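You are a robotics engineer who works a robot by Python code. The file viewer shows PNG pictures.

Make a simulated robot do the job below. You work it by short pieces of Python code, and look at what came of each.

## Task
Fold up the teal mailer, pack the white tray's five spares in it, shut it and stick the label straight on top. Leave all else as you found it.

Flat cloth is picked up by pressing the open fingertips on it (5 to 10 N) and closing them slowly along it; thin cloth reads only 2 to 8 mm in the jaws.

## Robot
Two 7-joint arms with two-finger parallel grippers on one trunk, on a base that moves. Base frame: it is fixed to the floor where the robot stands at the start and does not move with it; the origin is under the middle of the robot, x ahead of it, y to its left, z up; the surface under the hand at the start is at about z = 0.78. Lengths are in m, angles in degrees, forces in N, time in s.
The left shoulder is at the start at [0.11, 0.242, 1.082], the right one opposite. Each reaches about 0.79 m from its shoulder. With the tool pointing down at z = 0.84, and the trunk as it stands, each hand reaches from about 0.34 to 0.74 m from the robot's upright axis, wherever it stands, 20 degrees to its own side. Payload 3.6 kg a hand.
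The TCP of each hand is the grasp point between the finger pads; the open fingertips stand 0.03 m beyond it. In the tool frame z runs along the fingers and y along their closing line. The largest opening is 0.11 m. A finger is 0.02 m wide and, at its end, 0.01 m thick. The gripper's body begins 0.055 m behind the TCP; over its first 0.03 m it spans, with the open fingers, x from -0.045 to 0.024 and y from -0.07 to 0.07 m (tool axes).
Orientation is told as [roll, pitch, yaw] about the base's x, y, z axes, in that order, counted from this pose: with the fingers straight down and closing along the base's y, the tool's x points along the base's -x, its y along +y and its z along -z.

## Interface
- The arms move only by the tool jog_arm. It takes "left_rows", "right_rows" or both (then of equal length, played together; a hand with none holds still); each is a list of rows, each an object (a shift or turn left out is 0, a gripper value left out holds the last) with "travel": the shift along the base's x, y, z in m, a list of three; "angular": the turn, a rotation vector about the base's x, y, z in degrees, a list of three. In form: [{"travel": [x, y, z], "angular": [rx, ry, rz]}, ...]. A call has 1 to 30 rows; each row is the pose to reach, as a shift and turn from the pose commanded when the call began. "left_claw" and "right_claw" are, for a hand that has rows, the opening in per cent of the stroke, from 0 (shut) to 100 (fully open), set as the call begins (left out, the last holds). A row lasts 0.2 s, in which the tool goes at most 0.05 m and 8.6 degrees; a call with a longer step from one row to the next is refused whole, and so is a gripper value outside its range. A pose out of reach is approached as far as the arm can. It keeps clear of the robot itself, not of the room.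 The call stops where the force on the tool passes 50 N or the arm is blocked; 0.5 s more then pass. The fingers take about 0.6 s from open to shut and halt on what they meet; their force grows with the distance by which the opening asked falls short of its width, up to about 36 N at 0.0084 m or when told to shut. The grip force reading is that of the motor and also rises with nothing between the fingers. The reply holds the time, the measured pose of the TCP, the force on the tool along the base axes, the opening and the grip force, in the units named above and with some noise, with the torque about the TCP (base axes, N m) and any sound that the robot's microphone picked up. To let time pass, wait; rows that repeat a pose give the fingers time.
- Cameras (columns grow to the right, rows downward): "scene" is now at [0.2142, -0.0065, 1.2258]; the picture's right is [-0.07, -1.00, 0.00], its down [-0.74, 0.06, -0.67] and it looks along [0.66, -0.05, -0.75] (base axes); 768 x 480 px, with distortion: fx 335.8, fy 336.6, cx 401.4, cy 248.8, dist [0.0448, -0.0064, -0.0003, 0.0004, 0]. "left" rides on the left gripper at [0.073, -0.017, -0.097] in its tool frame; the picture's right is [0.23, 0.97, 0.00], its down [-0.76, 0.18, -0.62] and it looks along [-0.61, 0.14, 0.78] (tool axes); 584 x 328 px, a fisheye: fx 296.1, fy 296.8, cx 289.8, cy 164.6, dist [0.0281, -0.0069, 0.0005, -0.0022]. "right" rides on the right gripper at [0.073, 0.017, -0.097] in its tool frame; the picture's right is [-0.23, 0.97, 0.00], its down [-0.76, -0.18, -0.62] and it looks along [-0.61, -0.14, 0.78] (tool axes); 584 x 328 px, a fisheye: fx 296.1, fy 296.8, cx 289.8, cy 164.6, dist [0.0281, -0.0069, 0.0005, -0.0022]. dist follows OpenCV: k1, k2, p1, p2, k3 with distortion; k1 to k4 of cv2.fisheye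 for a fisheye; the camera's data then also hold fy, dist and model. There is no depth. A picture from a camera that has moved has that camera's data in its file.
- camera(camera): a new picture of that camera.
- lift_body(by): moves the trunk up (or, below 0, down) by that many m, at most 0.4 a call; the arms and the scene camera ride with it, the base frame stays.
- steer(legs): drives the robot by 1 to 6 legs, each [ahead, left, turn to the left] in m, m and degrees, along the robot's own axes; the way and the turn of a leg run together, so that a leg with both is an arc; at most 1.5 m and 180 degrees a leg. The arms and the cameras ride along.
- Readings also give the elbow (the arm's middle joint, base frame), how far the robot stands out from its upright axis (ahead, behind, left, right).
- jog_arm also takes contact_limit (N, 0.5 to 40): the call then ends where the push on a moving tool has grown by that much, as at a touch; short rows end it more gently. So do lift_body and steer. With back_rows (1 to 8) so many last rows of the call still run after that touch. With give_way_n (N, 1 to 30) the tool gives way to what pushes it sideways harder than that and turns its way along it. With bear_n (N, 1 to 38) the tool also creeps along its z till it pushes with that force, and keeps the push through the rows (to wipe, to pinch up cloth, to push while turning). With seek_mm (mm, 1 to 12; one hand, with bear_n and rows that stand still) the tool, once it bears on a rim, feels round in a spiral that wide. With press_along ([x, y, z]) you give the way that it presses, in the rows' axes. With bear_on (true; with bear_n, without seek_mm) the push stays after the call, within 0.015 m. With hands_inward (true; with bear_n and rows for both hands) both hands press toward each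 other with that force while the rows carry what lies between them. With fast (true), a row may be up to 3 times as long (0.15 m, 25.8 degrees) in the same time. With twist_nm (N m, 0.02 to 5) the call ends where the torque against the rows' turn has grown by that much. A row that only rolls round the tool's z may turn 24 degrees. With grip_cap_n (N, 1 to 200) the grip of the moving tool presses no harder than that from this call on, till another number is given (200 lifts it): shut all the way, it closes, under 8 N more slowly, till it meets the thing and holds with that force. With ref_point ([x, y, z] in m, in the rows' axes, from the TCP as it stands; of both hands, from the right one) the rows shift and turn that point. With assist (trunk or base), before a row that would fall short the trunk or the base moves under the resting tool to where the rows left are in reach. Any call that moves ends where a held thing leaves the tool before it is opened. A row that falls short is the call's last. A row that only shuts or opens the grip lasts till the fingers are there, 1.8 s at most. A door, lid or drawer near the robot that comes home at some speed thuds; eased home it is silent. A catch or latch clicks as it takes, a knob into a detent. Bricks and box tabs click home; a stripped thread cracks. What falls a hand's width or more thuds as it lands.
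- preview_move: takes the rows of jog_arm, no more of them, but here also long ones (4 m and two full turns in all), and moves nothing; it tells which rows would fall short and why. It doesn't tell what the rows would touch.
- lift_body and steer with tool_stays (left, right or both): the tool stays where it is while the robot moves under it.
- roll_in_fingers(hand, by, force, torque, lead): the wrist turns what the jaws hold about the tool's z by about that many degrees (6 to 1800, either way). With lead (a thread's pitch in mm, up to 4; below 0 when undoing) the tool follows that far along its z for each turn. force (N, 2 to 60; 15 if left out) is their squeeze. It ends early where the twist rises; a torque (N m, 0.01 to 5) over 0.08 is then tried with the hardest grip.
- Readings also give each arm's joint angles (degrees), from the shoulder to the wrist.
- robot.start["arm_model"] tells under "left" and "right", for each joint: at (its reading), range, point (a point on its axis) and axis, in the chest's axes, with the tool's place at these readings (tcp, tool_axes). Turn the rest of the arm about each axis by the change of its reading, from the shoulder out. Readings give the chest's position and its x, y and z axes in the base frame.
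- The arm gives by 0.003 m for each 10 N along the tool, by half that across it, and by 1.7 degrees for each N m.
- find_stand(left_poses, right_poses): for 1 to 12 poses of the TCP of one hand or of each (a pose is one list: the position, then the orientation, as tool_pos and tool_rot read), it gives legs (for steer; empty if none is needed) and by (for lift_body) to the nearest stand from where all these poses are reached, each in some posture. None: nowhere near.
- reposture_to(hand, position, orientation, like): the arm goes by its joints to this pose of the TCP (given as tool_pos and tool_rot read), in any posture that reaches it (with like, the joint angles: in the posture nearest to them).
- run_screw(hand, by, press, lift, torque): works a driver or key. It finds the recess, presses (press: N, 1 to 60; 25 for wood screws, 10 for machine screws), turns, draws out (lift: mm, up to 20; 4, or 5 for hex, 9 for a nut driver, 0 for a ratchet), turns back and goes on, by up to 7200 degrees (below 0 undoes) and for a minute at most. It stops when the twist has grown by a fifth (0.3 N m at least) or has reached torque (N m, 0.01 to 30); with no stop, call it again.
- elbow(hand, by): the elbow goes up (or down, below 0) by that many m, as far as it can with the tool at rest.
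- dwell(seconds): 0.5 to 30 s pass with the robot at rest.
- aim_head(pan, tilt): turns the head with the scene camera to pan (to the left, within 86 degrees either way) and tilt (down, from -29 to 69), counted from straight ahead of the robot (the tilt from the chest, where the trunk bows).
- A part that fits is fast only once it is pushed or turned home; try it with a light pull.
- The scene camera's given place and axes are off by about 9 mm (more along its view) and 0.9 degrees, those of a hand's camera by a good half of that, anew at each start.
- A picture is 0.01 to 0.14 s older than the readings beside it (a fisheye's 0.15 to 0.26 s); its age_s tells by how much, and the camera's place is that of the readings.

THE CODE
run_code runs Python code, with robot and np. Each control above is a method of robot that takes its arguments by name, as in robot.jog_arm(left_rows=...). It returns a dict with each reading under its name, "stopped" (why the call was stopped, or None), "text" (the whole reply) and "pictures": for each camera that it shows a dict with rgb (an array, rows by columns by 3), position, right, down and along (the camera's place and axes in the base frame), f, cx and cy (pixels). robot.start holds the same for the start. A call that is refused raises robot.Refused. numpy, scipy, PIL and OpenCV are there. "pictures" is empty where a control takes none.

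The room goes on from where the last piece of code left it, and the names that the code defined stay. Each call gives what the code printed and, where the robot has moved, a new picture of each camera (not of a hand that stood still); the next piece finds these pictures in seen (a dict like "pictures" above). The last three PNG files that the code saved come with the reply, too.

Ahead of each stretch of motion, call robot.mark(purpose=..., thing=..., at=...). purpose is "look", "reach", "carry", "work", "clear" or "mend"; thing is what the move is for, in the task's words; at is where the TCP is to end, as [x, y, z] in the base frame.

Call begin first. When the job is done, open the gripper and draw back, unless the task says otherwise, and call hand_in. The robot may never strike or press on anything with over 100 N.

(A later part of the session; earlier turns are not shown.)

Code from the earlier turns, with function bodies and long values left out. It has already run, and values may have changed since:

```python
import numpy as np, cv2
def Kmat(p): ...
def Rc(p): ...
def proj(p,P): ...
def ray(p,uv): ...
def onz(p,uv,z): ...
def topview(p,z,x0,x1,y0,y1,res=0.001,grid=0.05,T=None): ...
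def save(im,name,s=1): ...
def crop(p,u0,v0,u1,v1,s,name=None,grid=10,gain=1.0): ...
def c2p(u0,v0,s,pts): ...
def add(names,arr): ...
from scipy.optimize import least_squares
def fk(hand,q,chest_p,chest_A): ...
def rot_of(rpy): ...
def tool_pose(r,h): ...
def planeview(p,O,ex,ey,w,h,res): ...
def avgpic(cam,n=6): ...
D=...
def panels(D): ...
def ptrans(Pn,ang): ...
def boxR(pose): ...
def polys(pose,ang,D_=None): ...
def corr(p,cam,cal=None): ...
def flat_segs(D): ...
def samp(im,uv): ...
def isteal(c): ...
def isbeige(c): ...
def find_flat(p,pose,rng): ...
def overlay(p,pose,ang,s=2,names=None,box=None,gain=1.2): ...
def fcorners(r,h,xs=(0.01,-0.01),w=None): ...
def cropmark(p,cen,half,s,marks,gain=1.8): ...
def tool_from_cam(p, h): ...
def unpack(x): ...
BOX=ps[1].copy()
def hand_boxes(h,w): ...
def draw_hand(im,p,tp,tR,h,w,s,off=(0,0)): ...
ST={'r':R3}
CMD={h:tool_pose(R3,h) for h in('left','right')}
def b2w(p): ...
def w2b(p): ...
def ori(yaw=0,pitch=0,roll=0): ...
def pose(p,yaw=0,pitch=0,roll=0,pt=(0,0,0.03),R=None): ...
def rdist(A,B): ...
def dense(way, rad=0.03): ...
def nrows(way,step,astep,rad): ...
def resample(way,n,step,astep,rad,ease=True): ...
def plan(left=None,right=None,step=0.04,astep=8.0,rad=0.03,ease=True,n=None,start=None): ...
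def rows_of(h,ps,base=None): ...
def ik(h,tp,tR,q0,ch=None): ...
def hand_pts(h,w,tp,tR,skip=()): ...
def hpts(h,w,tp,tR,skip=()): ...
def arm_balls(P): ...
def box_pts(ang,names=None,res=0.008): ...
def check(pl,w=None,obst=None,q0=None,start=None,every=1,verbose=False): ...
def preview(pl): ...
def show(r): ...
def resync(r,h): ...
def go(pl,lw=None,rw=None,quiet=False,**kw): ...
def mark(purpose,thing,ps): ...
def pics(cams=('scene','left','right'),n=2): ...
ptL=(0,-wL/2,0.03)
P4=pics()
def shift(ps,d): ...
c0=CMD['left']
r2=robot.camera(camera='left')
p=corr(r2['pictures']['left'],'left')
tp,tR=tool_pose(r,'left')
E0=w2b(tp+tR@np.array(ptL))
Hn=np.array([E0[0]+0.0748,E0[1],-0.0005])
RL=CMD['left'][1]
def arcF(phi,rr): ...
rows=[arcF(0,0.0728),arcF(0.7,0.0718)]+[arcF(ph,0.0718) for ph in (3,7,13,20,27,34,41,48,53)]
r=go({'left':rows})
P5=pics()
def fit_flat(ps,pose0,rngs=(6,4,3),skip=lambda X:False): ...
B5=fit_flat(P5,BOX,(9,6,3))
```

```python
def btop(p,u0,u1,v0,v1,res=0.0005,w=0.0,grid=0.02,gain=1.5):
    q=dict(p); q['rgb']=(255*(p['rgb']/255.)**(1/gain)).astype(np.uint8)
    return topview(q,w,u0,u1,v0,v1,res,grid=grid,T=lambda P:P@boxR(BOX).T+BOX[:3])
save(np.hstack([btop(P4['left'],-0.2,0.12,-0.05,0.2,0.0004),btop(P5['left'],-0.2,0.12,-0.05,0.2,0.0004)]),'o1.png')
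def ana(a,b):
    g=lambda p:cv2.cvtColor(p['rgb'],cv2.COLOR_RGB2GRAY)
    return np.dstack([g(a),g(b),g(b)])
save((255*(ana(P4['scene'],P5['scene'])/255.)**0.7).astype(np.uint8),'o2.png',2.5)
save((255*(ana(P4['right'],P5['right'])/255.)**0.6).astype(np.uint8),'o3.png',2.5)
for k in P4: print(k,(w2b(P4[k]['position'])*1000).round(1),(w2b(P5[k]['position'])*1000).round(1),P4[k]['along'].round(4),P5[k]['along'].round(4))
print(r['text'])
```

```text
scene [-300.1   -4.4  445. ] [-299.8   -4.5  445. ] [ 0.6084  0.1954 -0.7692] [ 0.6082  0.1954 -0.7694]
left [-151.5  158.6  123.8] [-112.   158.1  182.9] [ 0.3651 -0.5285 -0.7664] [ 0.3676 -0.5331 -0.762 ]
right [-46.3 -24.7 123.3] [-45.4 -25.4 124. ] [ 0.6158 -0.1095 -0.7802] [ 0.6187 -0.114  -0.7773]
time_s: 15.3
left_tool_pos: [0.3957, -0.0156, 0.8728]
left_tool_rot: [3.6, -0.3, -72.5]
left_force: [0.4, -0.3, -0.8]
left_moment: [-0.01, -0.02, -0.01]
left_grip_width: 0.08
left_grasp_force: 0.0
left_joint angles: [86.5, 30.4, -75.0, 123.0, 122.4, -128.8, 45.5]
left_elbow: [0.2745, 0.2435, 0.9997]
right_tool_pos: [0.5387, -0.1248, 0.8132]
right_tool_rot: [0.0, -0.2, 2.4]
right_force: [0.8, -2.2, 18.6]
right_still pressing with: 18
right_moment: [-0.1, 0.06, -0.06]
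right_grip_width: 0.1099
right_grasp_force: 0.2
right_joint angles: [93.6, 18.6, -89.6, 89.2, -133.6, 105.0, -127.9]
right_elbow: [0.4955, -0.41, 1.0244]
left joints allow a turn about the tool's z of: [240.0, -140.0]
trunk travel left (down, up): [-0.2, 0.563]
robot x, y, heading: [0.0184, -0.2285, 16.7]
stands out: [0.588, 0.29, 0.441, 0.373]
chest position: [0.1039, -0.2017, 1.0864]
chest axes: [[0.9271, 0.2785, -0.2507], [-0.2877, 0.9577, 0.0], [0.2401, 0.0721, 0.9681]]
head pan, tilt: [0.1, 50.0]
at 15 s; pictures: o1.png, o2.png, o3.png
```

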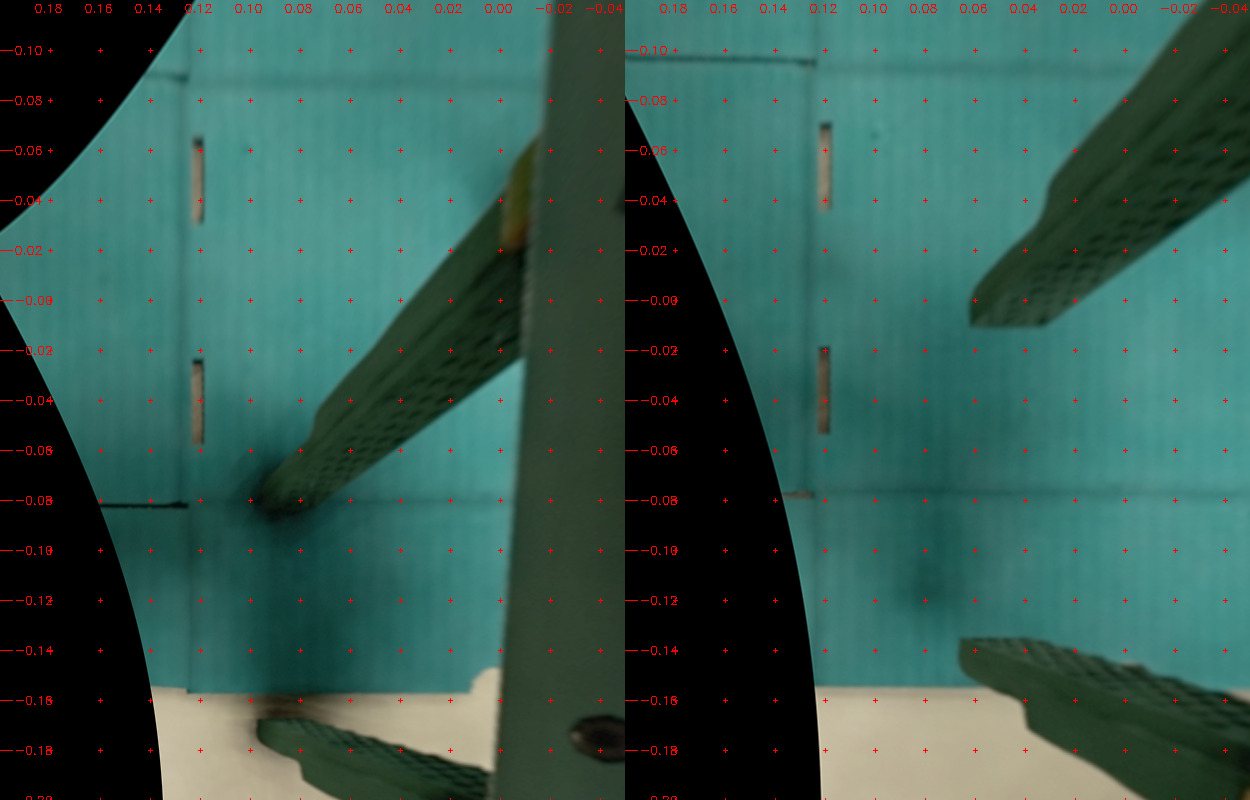

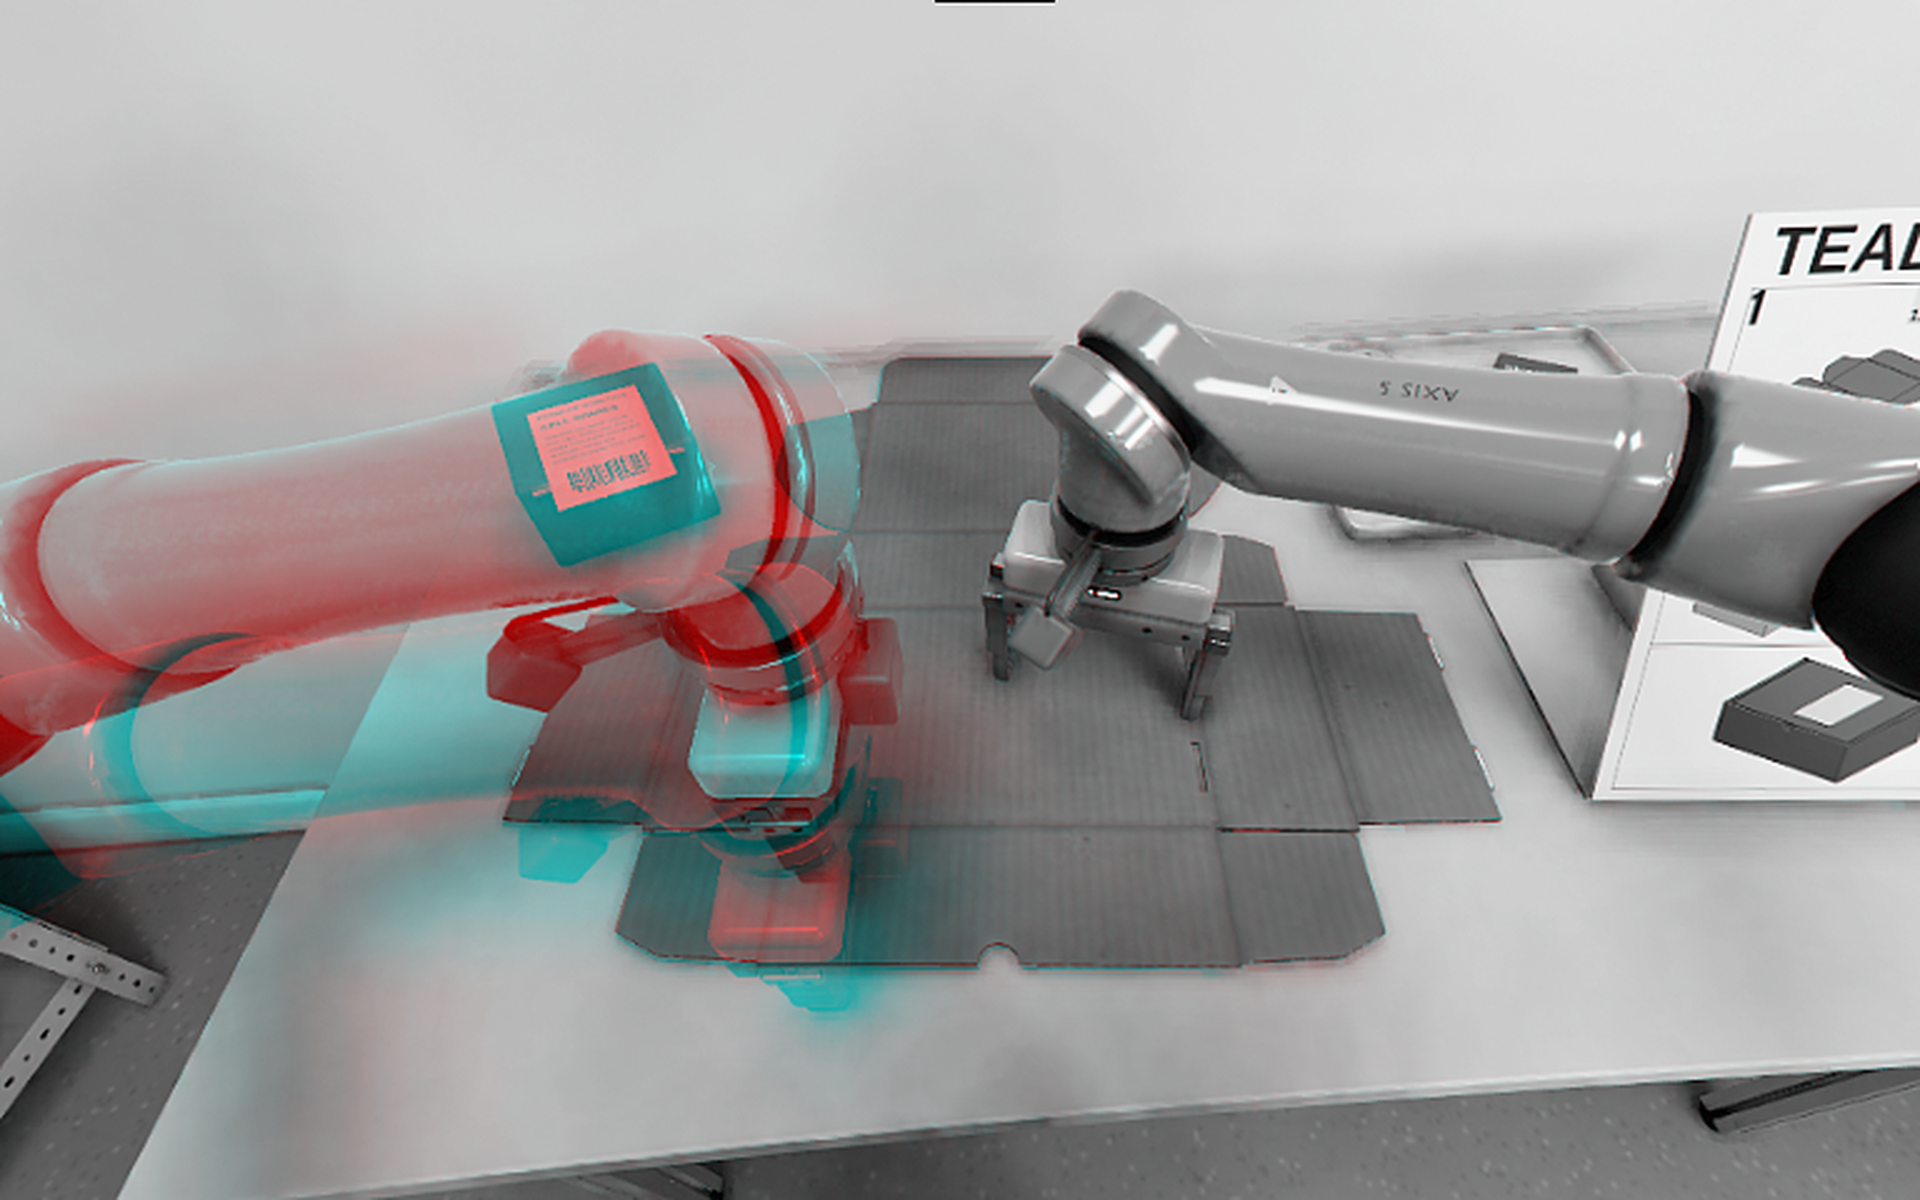

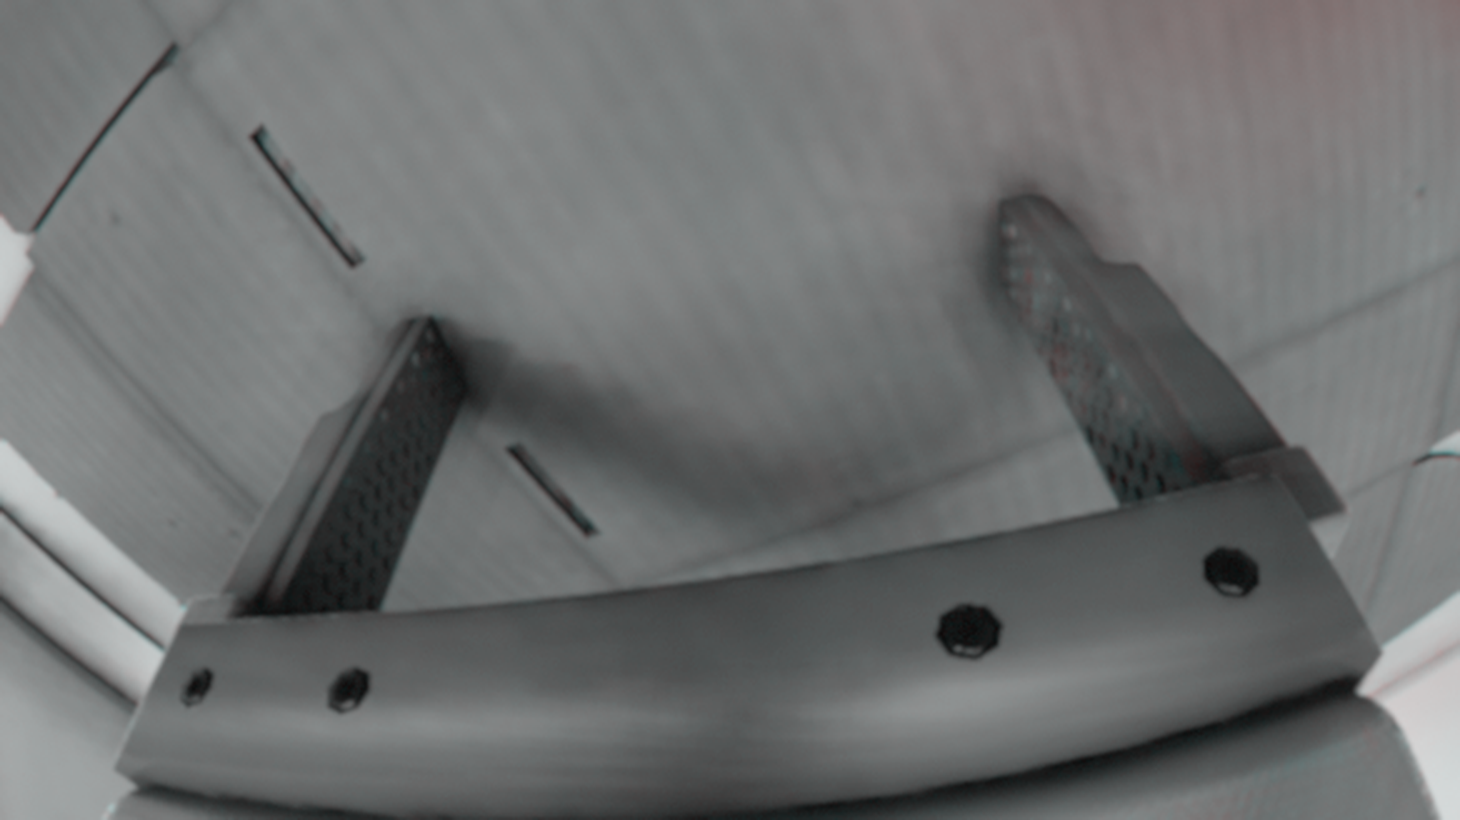

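```python
CMD['left']=tool_pose(ST['r'],'left')
mark('mend','teal mailer: front wall edge',pose((-0.158,0.085,-0.002),-90,-3.5,pt=ptL))
r=go(plan(left=[pose((-0.160,0.08,0.025),-90,-3.5,pt=ptL),pose((-0.162,0.08,0.002),-90,-3.5,pt=ptL)],step=0.03))
r=go({'right':[CMD['right']]},bear_n=30,bear_on=True)
c0=CMD['left']
r=go({'left':[shift(c0,(0,0,-z)) for z in np.arange(0.002,0.011,0.0015)]},contact_limit=3)
U=boxR(BOX)[:,0]
c0=CMD['left']
r=go({'left':[shift(c0,(0.002,0,-0.0004)),shift(c0,(0.003,0,-0.0004)),shift(c0,(0.003,0,-0.0004)),shift(c0,(0.003,0,-0.0004))]},bear_n=10,press_along=U.round(4).tolist())
```

```text
left tip [-122.2   79.6    3. ] yaw,roll,pitch [-90.1   0.3  -3.7] F [ 0.1  0.5 -0.8] M [ 0.02 -0.01 -0.04] w 0.08 0.1 q [77, 30, -78, 127, 112, -129, 49]
right tip [ 15.2 -61.2   0.5] yaw,roll,pitch [-15.1  -0.1  -0.2] F [ 0.3 -1.3 18. ] M [-0.09  0.08 -0.04] w 0.1099 0.1 q [94, 19, -90, 89, -134, 105, -128]
None | time_s: 16.5 ; left joints allow a turn about the tool's z of: [240.0, -130.0]
left tip [-121.9   79.4    3.3] yaw,roll,pitch [-90.2   0.2  -3.7] F [ 0.9  0.6 -0.4] M [-0.02 -0.   -0.01] w 0.08 0.2 q [77, 30, -78, 127, 112, -129, 49]
right tip [ 15.1 -61.1   0.5] yaw,roll,pitch [-15.1  -0.1  -0.3] F [ 0.7 -2.8 24.5] M [-0.19  0.13 -0.03] w 0.1099 0.1 q [94, 19, -90, 89, -134, 105, -128]
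None | time_s: 16.9 ; right joints allow a turn about the tool's z of: [310.0, -50.0]
left tip [-122.2   79.7    2. ] yaw,roll,pitch [-90.1   0.2  -3.6] F [ 0.3 -0.2 -0.7] M [ 0.   -0.02 -0.01] w 0.08 0.1 q [76, 30, -78, 127, 111, -128, 48]
right tip [ 15.1 -61.1   0.4] yaw,roll,pitch [-15.1  -0.1  -0.3] F [ 0.3 -1.3 30.2] M [-0.21  0.14 -0.09] w 0.1099 0.1 q [94, 19, -90, 89, -134, 105, -128]
stopped in row 3 (left hand): the force on the tool changed by as much as was asked; the commanded pose now lies on the row's line, as far along as the tool got | time_s: 18.1 ; left joints allow a turn about the tool's z of: [240.0, -130.0] ; stopped in row 3 (left hand): the force on the tool changed by as much as was asked; the commanded pose now lies on the row's line, as far along as the tool got
left tip [-115.    79.     0.3] yaw,roll,pitch [-90.3   0.2  -3.1] F [-7.4 -0.2  1.3] M [ 0.    0.37 -0.05] w 0.081 4.4 q [76, 30, -78, 125, 111, -128, 46]
right tip [ 15.2 -61.2   0.4] yaw,roll,pitch [-15.2  -0.2  -0.4] F [ 1.4 -1.6 27.7] M [-0.22  0.12 -0.04] w 0.1099 0.0 q [94, 19, -90, 89, -134, 105, -128]
None | time_s: 19.0 ; left joints allow a turn about the tool's z of: [230.0, -130.0]
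at 19 s; pictures: scene, left
```

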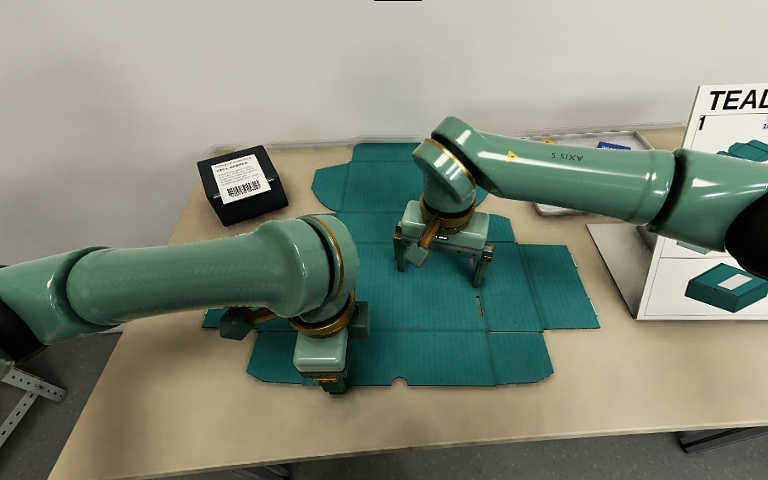

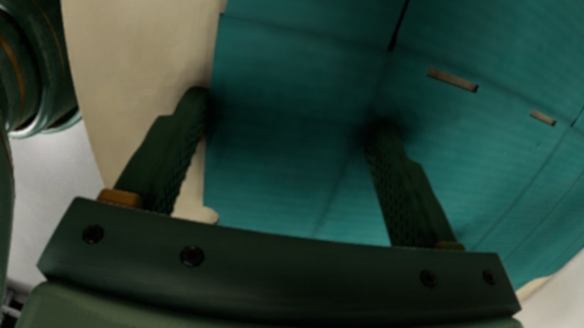

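```python
c0=CMD['left']; Rr=0.075
rows=[shift(c0,(Rr*(1-np.cos(t))+0.0005,0,Rr*np.sin(t))) for t in np.radians([0,0.5,1.5,3,5,8,11,14,16])]
mark('work','teal mailer: raise the front wall',rows[-1])
r=go({'left':rows},bear_n=10,press_along=U.round(4).tolist())
P6=pics(n=1)
save(overlay(P6['left'],BOX,{'F':16},gain=2.0),'o1.png')
save(overlay(P6['scene'],BOX,{'F':16},s=4,box=(180,220,620,420)),'o2.png')
```

```text
left tip [-111.7   79.7   20.1] yaw,roll,pitch [-90.5   0.4  -3.1] F [-8.3  4.2 -2. ] M [ 0.16  0.18 -0.14] w 0.0815 4.7 q [80, 29, -78, 126, 115, -128, 48]
right tip [ 15.4 -61.2   0.4] yaw,roll,pitch [-15.1  -0.2  -0.4] F [ 2.  -4.5 29.6] M [-0.18  0.12 -0.11] w 0.1099 0.1 q [94, 18, -90, 89, -134, 105, -128]
None | time_s: 21.2 ; left joints allow a turn about the tool's z of: [240.0, -130.0]
at 21 s; pictures: scene, left, o1.png, o2.png
```

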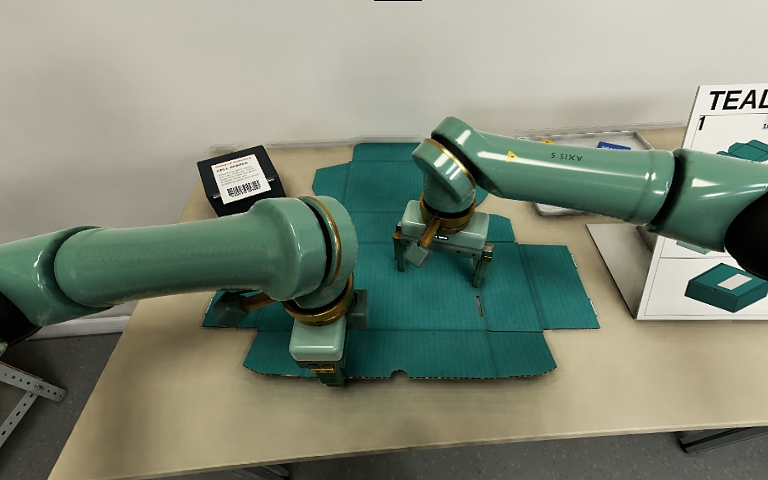

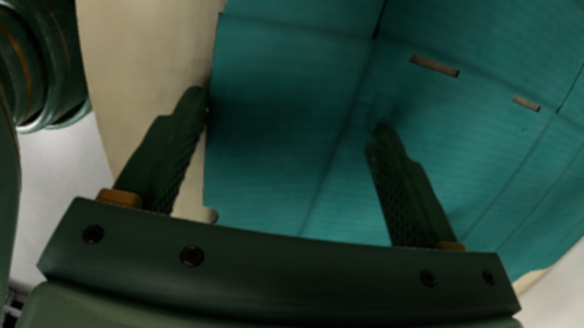

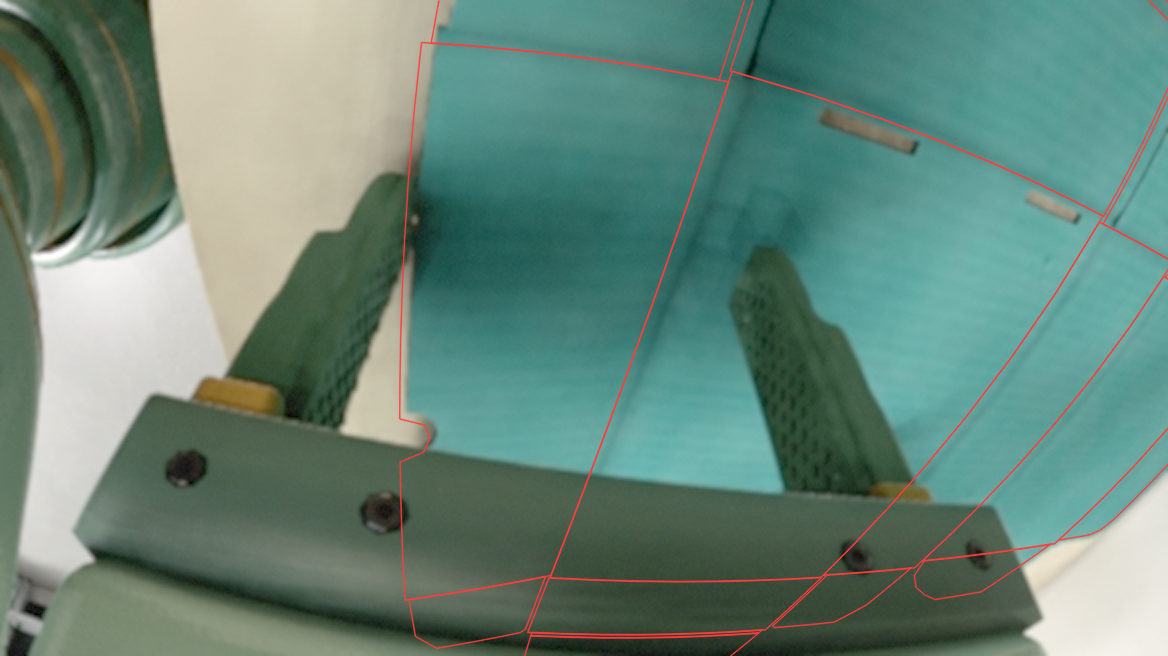

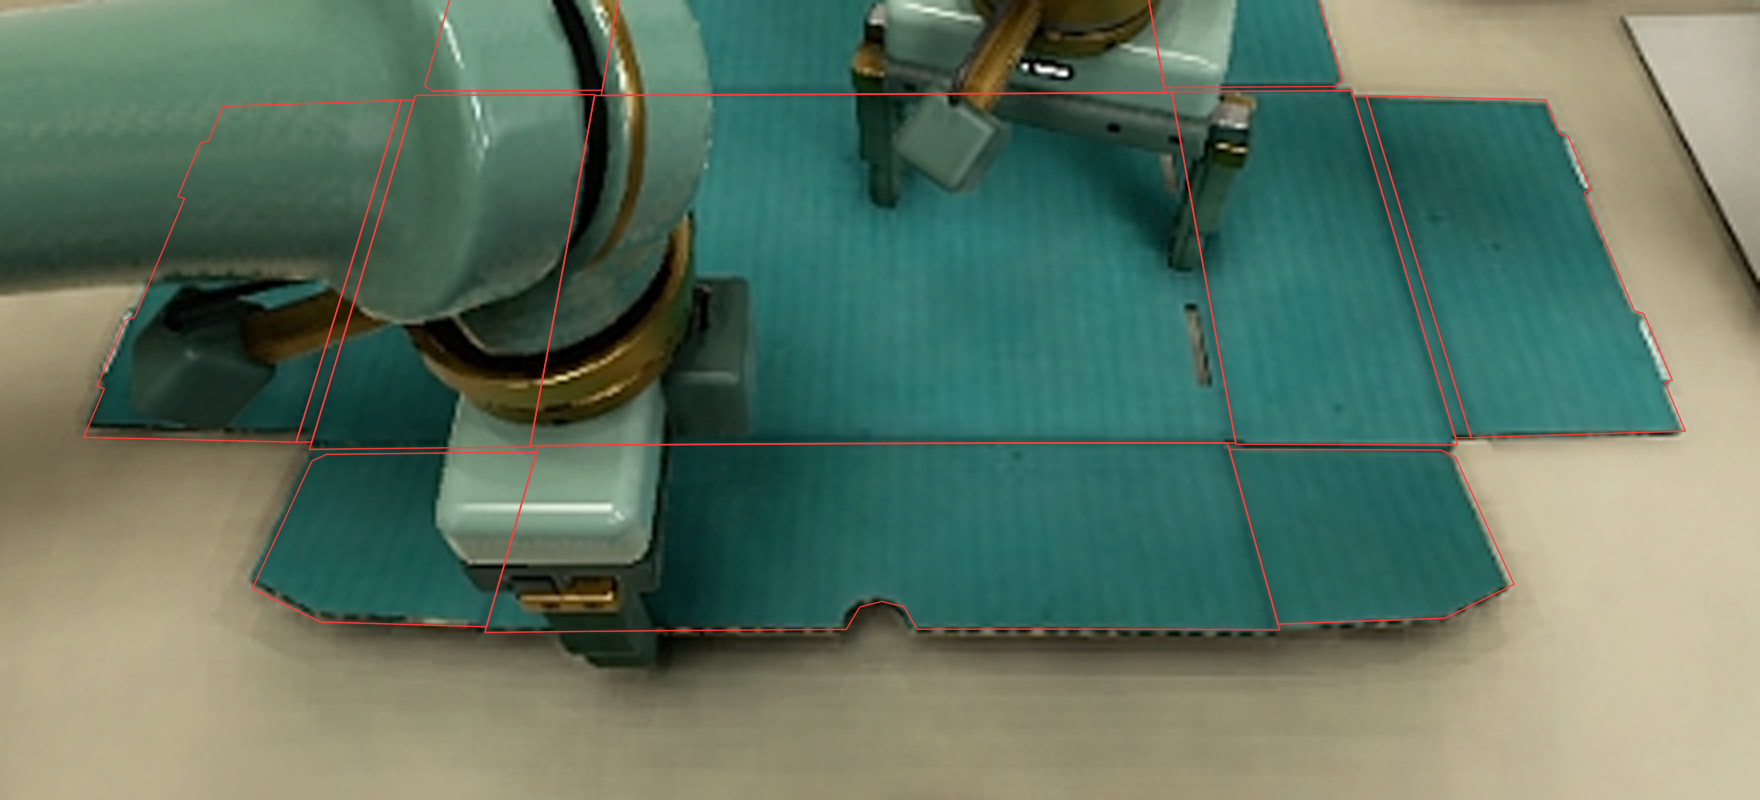

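```python
def bdir(d): return (boxR(BOX)@np.array(d,float)/np.linalg.norm(d)).round(4).tolist()
c0=CMD['left']; t0=np.radians(15)
rows=[shift(c0,(Rr*(np.cos(t0)-np.cos(t)),-0.0005,Rr*(np.sin(t)-np.sin(t0)))) for t in np.radians([18,23,29,35,41,47,52,55])]
mark('work','teal mailer: raise the front wall',rows[-1])
r=go({'left':rows},bear_n=10,press_along=bdir((np.cos(.6),0,-np.sin(.6))))
P6=pics(n=1)
save(overlay(P6['left'],BOX,{'F':55},gain=2.0),'o1.png')
save(overlay(P6['scene'],BOX,{'F':55},s=4,box=(180,220,620,420)),'o2.png')
```

```text
left tip [-81.4  80.   62.2] yaw,roll,pitch [-90.4   0.4  -2.9] F [-6.2  3.3  1.3] M [ 0.09  0.29 -0.16] w 0.0807 3.1 q [88, 29, -76, 120, 124, -129, 44]
right tip [ 17.  -60.6   0.1] yaw,roll,pitch [-15.4  -0.1  -0.5] F [ 2.4 -4.4 30.7] M [-0.24  0.12 -0.16] w 0.11 0.2 q [94, 18, -90, 89, -134, 105, -128]
None | time_s: 23.1 ; left joints allow a turn about the tool's z of: [240.0, -140.0]
at 23 s; pictures: scene, left, o1.png, o2.png
```

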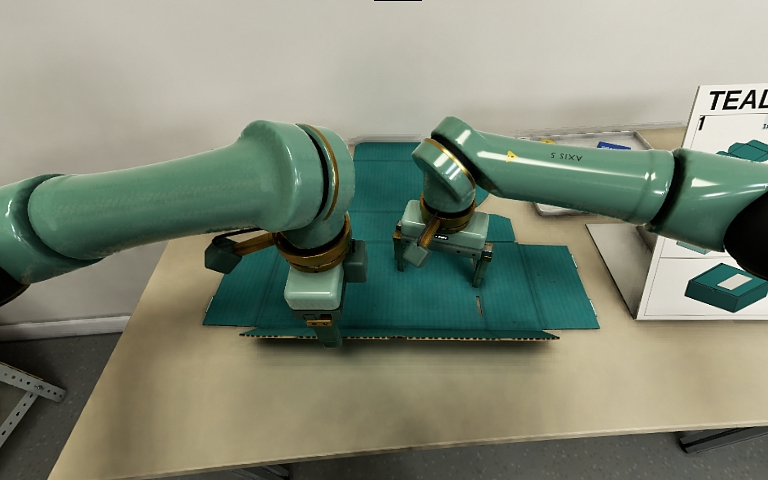

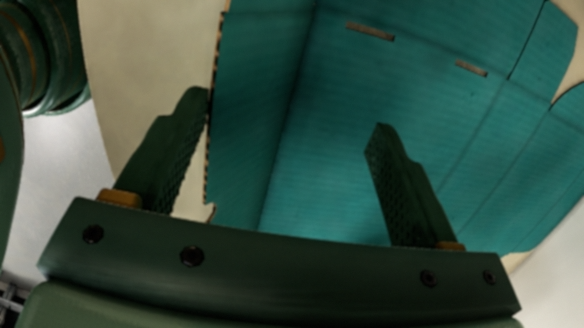

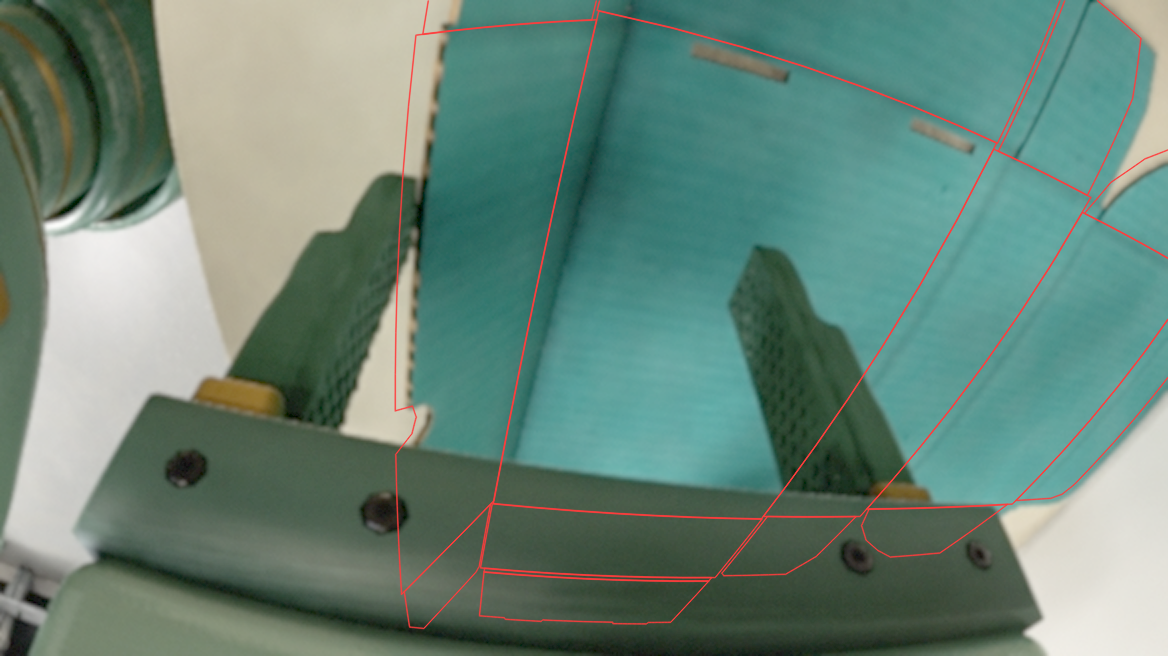

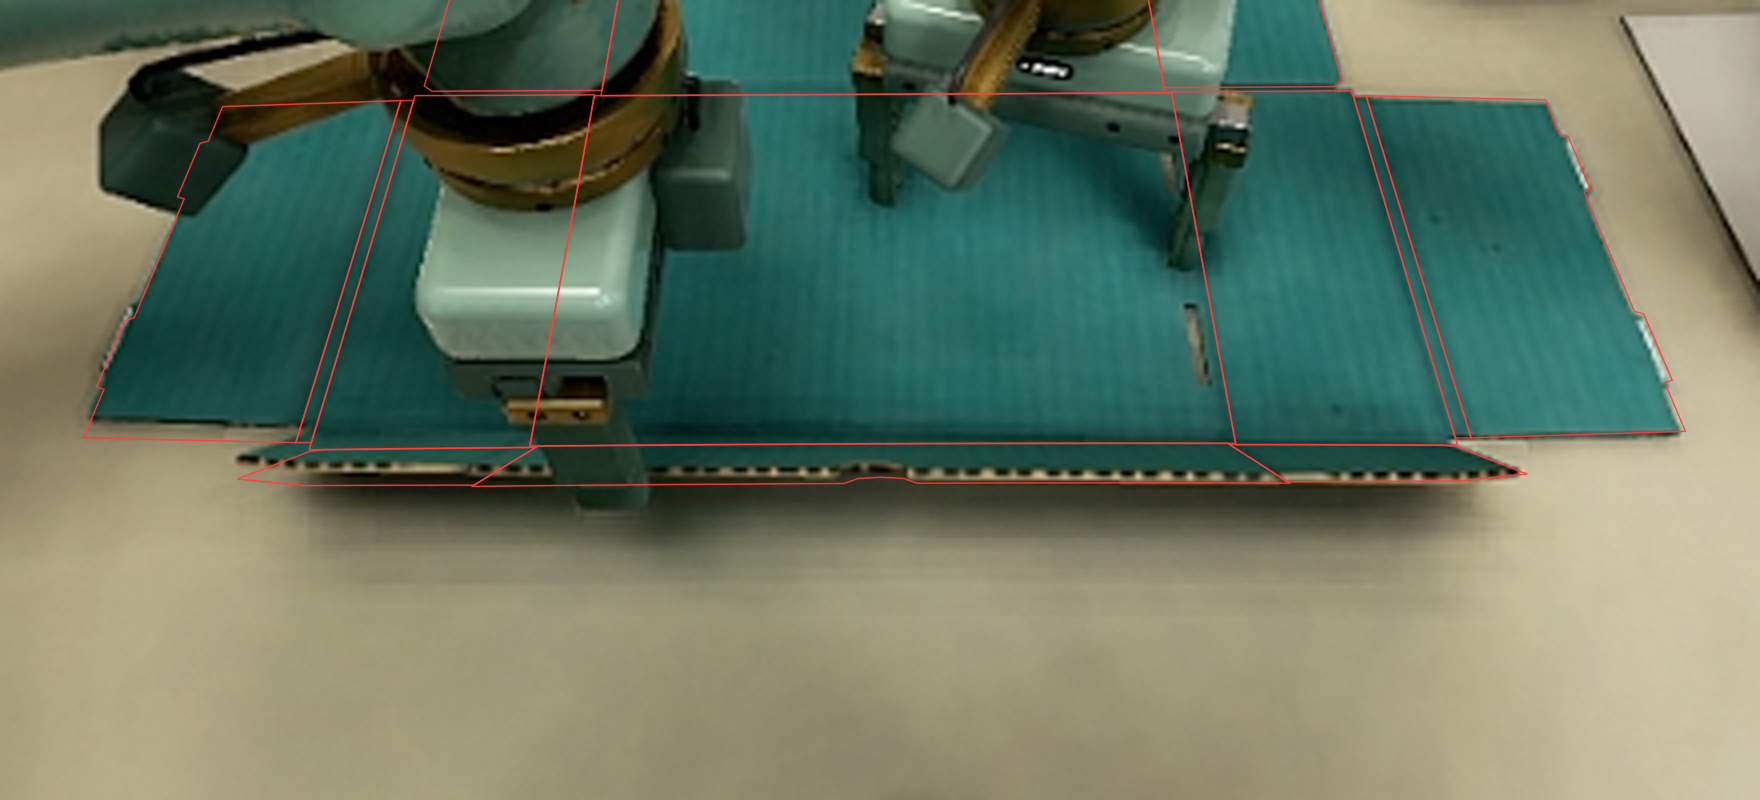

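```python
Hu=-0.0795
def pF(phi,rr,v=0.08): t=np.radians(phi); return pose((Hu-rr*np.cos(t),v,rr*np.sin(t)),-90,-3.5,pt=ptL)
rows=[pF(53,0.080),pF(45,0.083),pF(35,0.083),pF(25,0.083),pF(20,0.082)]
mark('work','teal mailer: raise the front wall',rows[-1])
r=go({'left':rows})
P7=pics(n=1)
B7=fit_flat({'scene':P7['scene']},BOX,(4,3),skip=lambda X:X[0]<-0.08)
BOX[:]=B7
save(overlay(P7['left'],BOX,{'F':35},gain=2.0),'o1.png')
save(overlay(P7['scene'],BOX,{'F':35},s=4,box=(180,220,620,420)),'o2.png')
```

```text
left tip [-115.3   81.    31. ] yaw,roll,pitch [-90.1   0.2  -3.3] F [1.  0.4 0.1] M [ 0.   -0.03 -0.02] w 0.0799 0.1 q [84, 30, -79, 127, 117, -126, 49]
right tip [ 17.  -60.6   0.1] yaw,roll,pitch [-15.4  -0.1  -0.5] F [ 2.3 -3.8 31.4] M [-0.27  0.14 -0.21] w 0.11 0.1 q [94, 18, -90, 89, -134, 105, -128]
None | time_s: 25.1 ; left joints allow a turn about the tool's z of: [240.0, -130.0]
[ 0.5081 -0.0696  0.7827 16.5132] d [2.4 0.7 0. ] -0.95 [58] 0.35
at 25 s; pictures: scene, left, o1.png, o2.png
```

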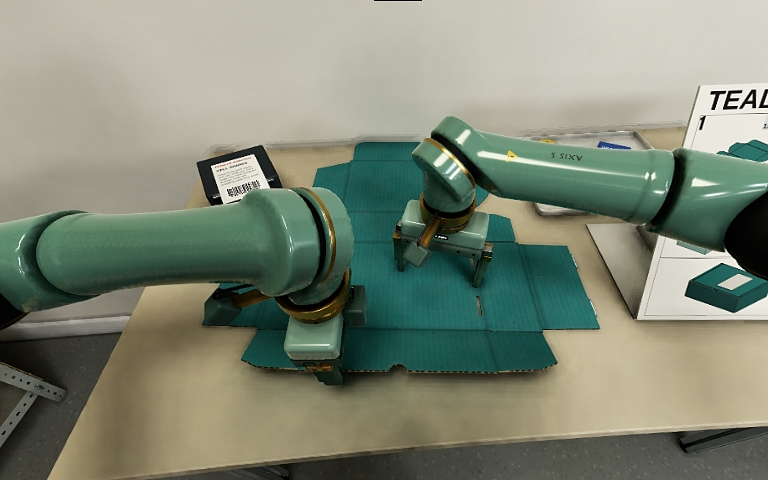

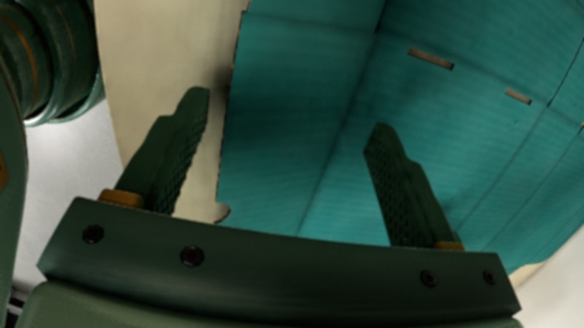

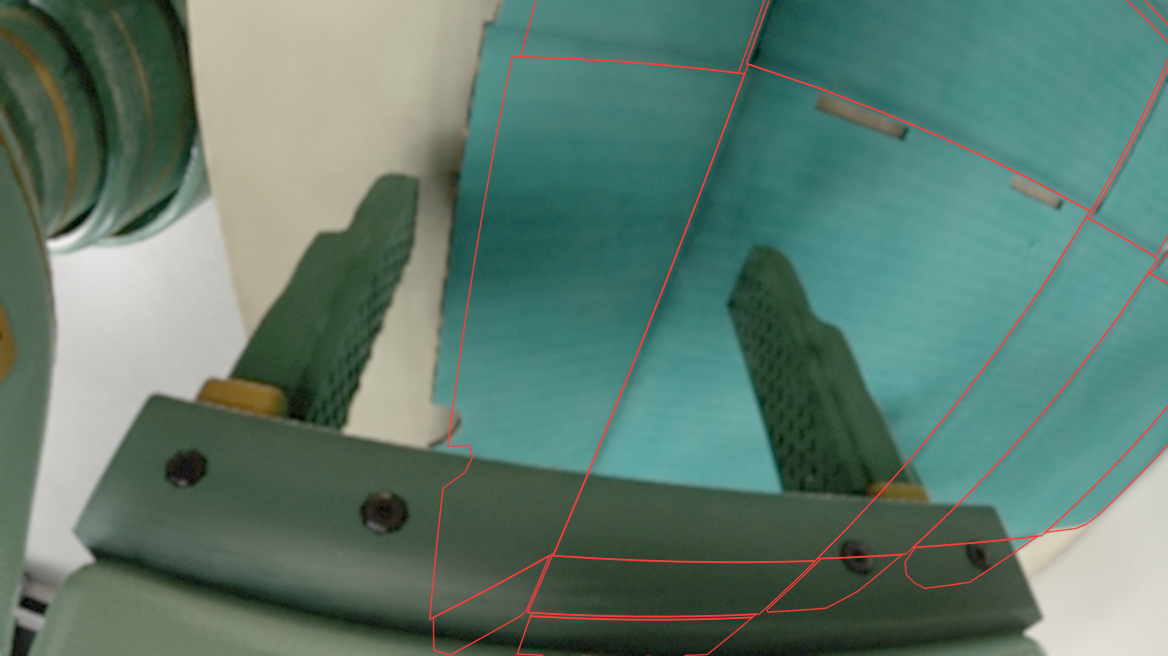

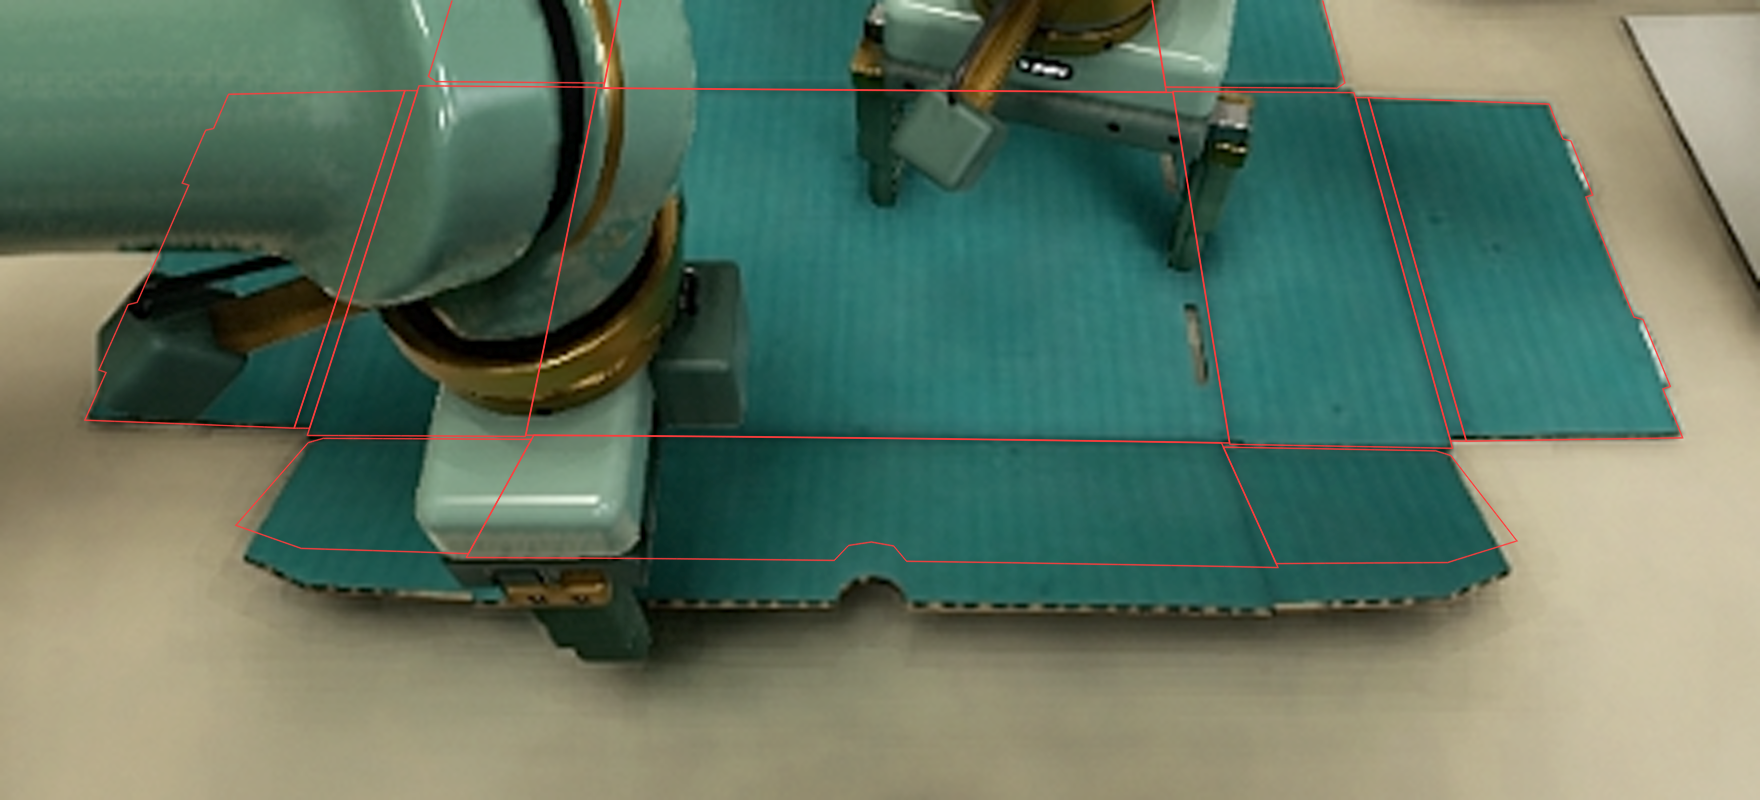

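```python
def pt_on(name,uvflat,ang,pose_=None):
    pose_=BOX if pose_ is None else pose_
    R_,t_=ptrans(panels(D),ang)[name]
    return boxR(pose_)@(R_@np.r_[uvflat[:2],uvflat[2] if len(uvflat)>2 else 0]+t_)+pose_[:3]
def fit_ang(obs,ang0,free,fit_pose=False):
    # obs: (picture,panel,flat point,pixel)
    def res(x):
        a={**ang0,**dict(zip(free,x))}; ps_=BOX+(np.array([x[-3],x[-2],0,x[-1]]) if fit_pose else 0)
        return np.concatenate([proj(p,pt_on(n,f,a,ps_))[0]-np.array(uv) for p,n,f,uv in obs])
    so=least_squares(res,[ang0.get(k,0) for k in free]+([0,0,0] if fit_pose else []),x_scale=[1]*len(free)+([.001,.001,.5] if fit_pose else []))
    print(dict(zip(free,so.x.round(1))),so.x[len(free):].round(4),so.fun.round(1)); return so.x
fit_ang([(P7['scene'],'F',(-D['b']-D['hf'],-D['af']),c2p(180,220,4,[(1272,608)])[0])],{'F':23},['F'])
Hu=-0.0824
def pushF(phi,v=0.082):
    t=np.radians(phi)
    if phi<=86: p=(Hu-0.075*np.cos(t)-0.003*np.sin(t),v,0.075*np.sin(t)-0.003*np.cos(t)-0.015)
    else: p=(Hu-0.06*np.cos(t)-0.003*np.sin(t),v,0.06*np.sin(t)-0.003*np.cos(t))
    return pose(p,-90,-3.5,pt=ptL)
rows=[pose((-0.158,0.082,0.018),-90,-3.5,pt=ptL),pose((-0.156,0.082,0.011),-90,-3.5,pt=ptL)]+[pushF(a) for a in (24,32,43,56,70,84,98,111,121,128,129)]
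check({'left':rows})
mark('work','teal mailer: fold the front wall',rows[-1])
r=go({'left':rows})
P8=pics(n=1)
save(overlay(P8['left'],BOX,{'F':129},gain=2.0),'o1.png')
save(overlay(P8['scene'],BOX,{'F':129},s=4,box=(180,180,620,380)),'o2.png')
```

```text
{'F': np.float64(23.5)} [] [0.3 0. ]
13 rows {'l_ik': (-0.0, 12), 'l_low': (0.097, 1), 'r_ik': (-0.0, 12), 'board': (0.095, 0), 'hands': (0.024, 11)} {'left': [85, 26, -71, 103, 118, -129, 28]}
left tip [-4.2 82.3 52.9] yaw,roll,pitch [-90.    0.3  -3.1] F [-2.9  0.3  1.3] M [-0.01  0.13  0.02] w 0.0804 1.4 q [85, 25, -70, 103, 118, -130, 28]
right tip [ 15.6 -61.    0.1] yaw,roll,pitch [-14.4  -0.1  -0.5] F [ 2.2 -2.4 30.2] M [-0.2   0.1  -0.18] w 0.11 0.0 q [94, 18, -90, 89, -134, 105, -128]
None | time_s: 28.0 ; left joints allow a turn about the tool's z of: [160.0, -180.0]
at 28 s; pictures: scene, left, o1.png, o2.png
```

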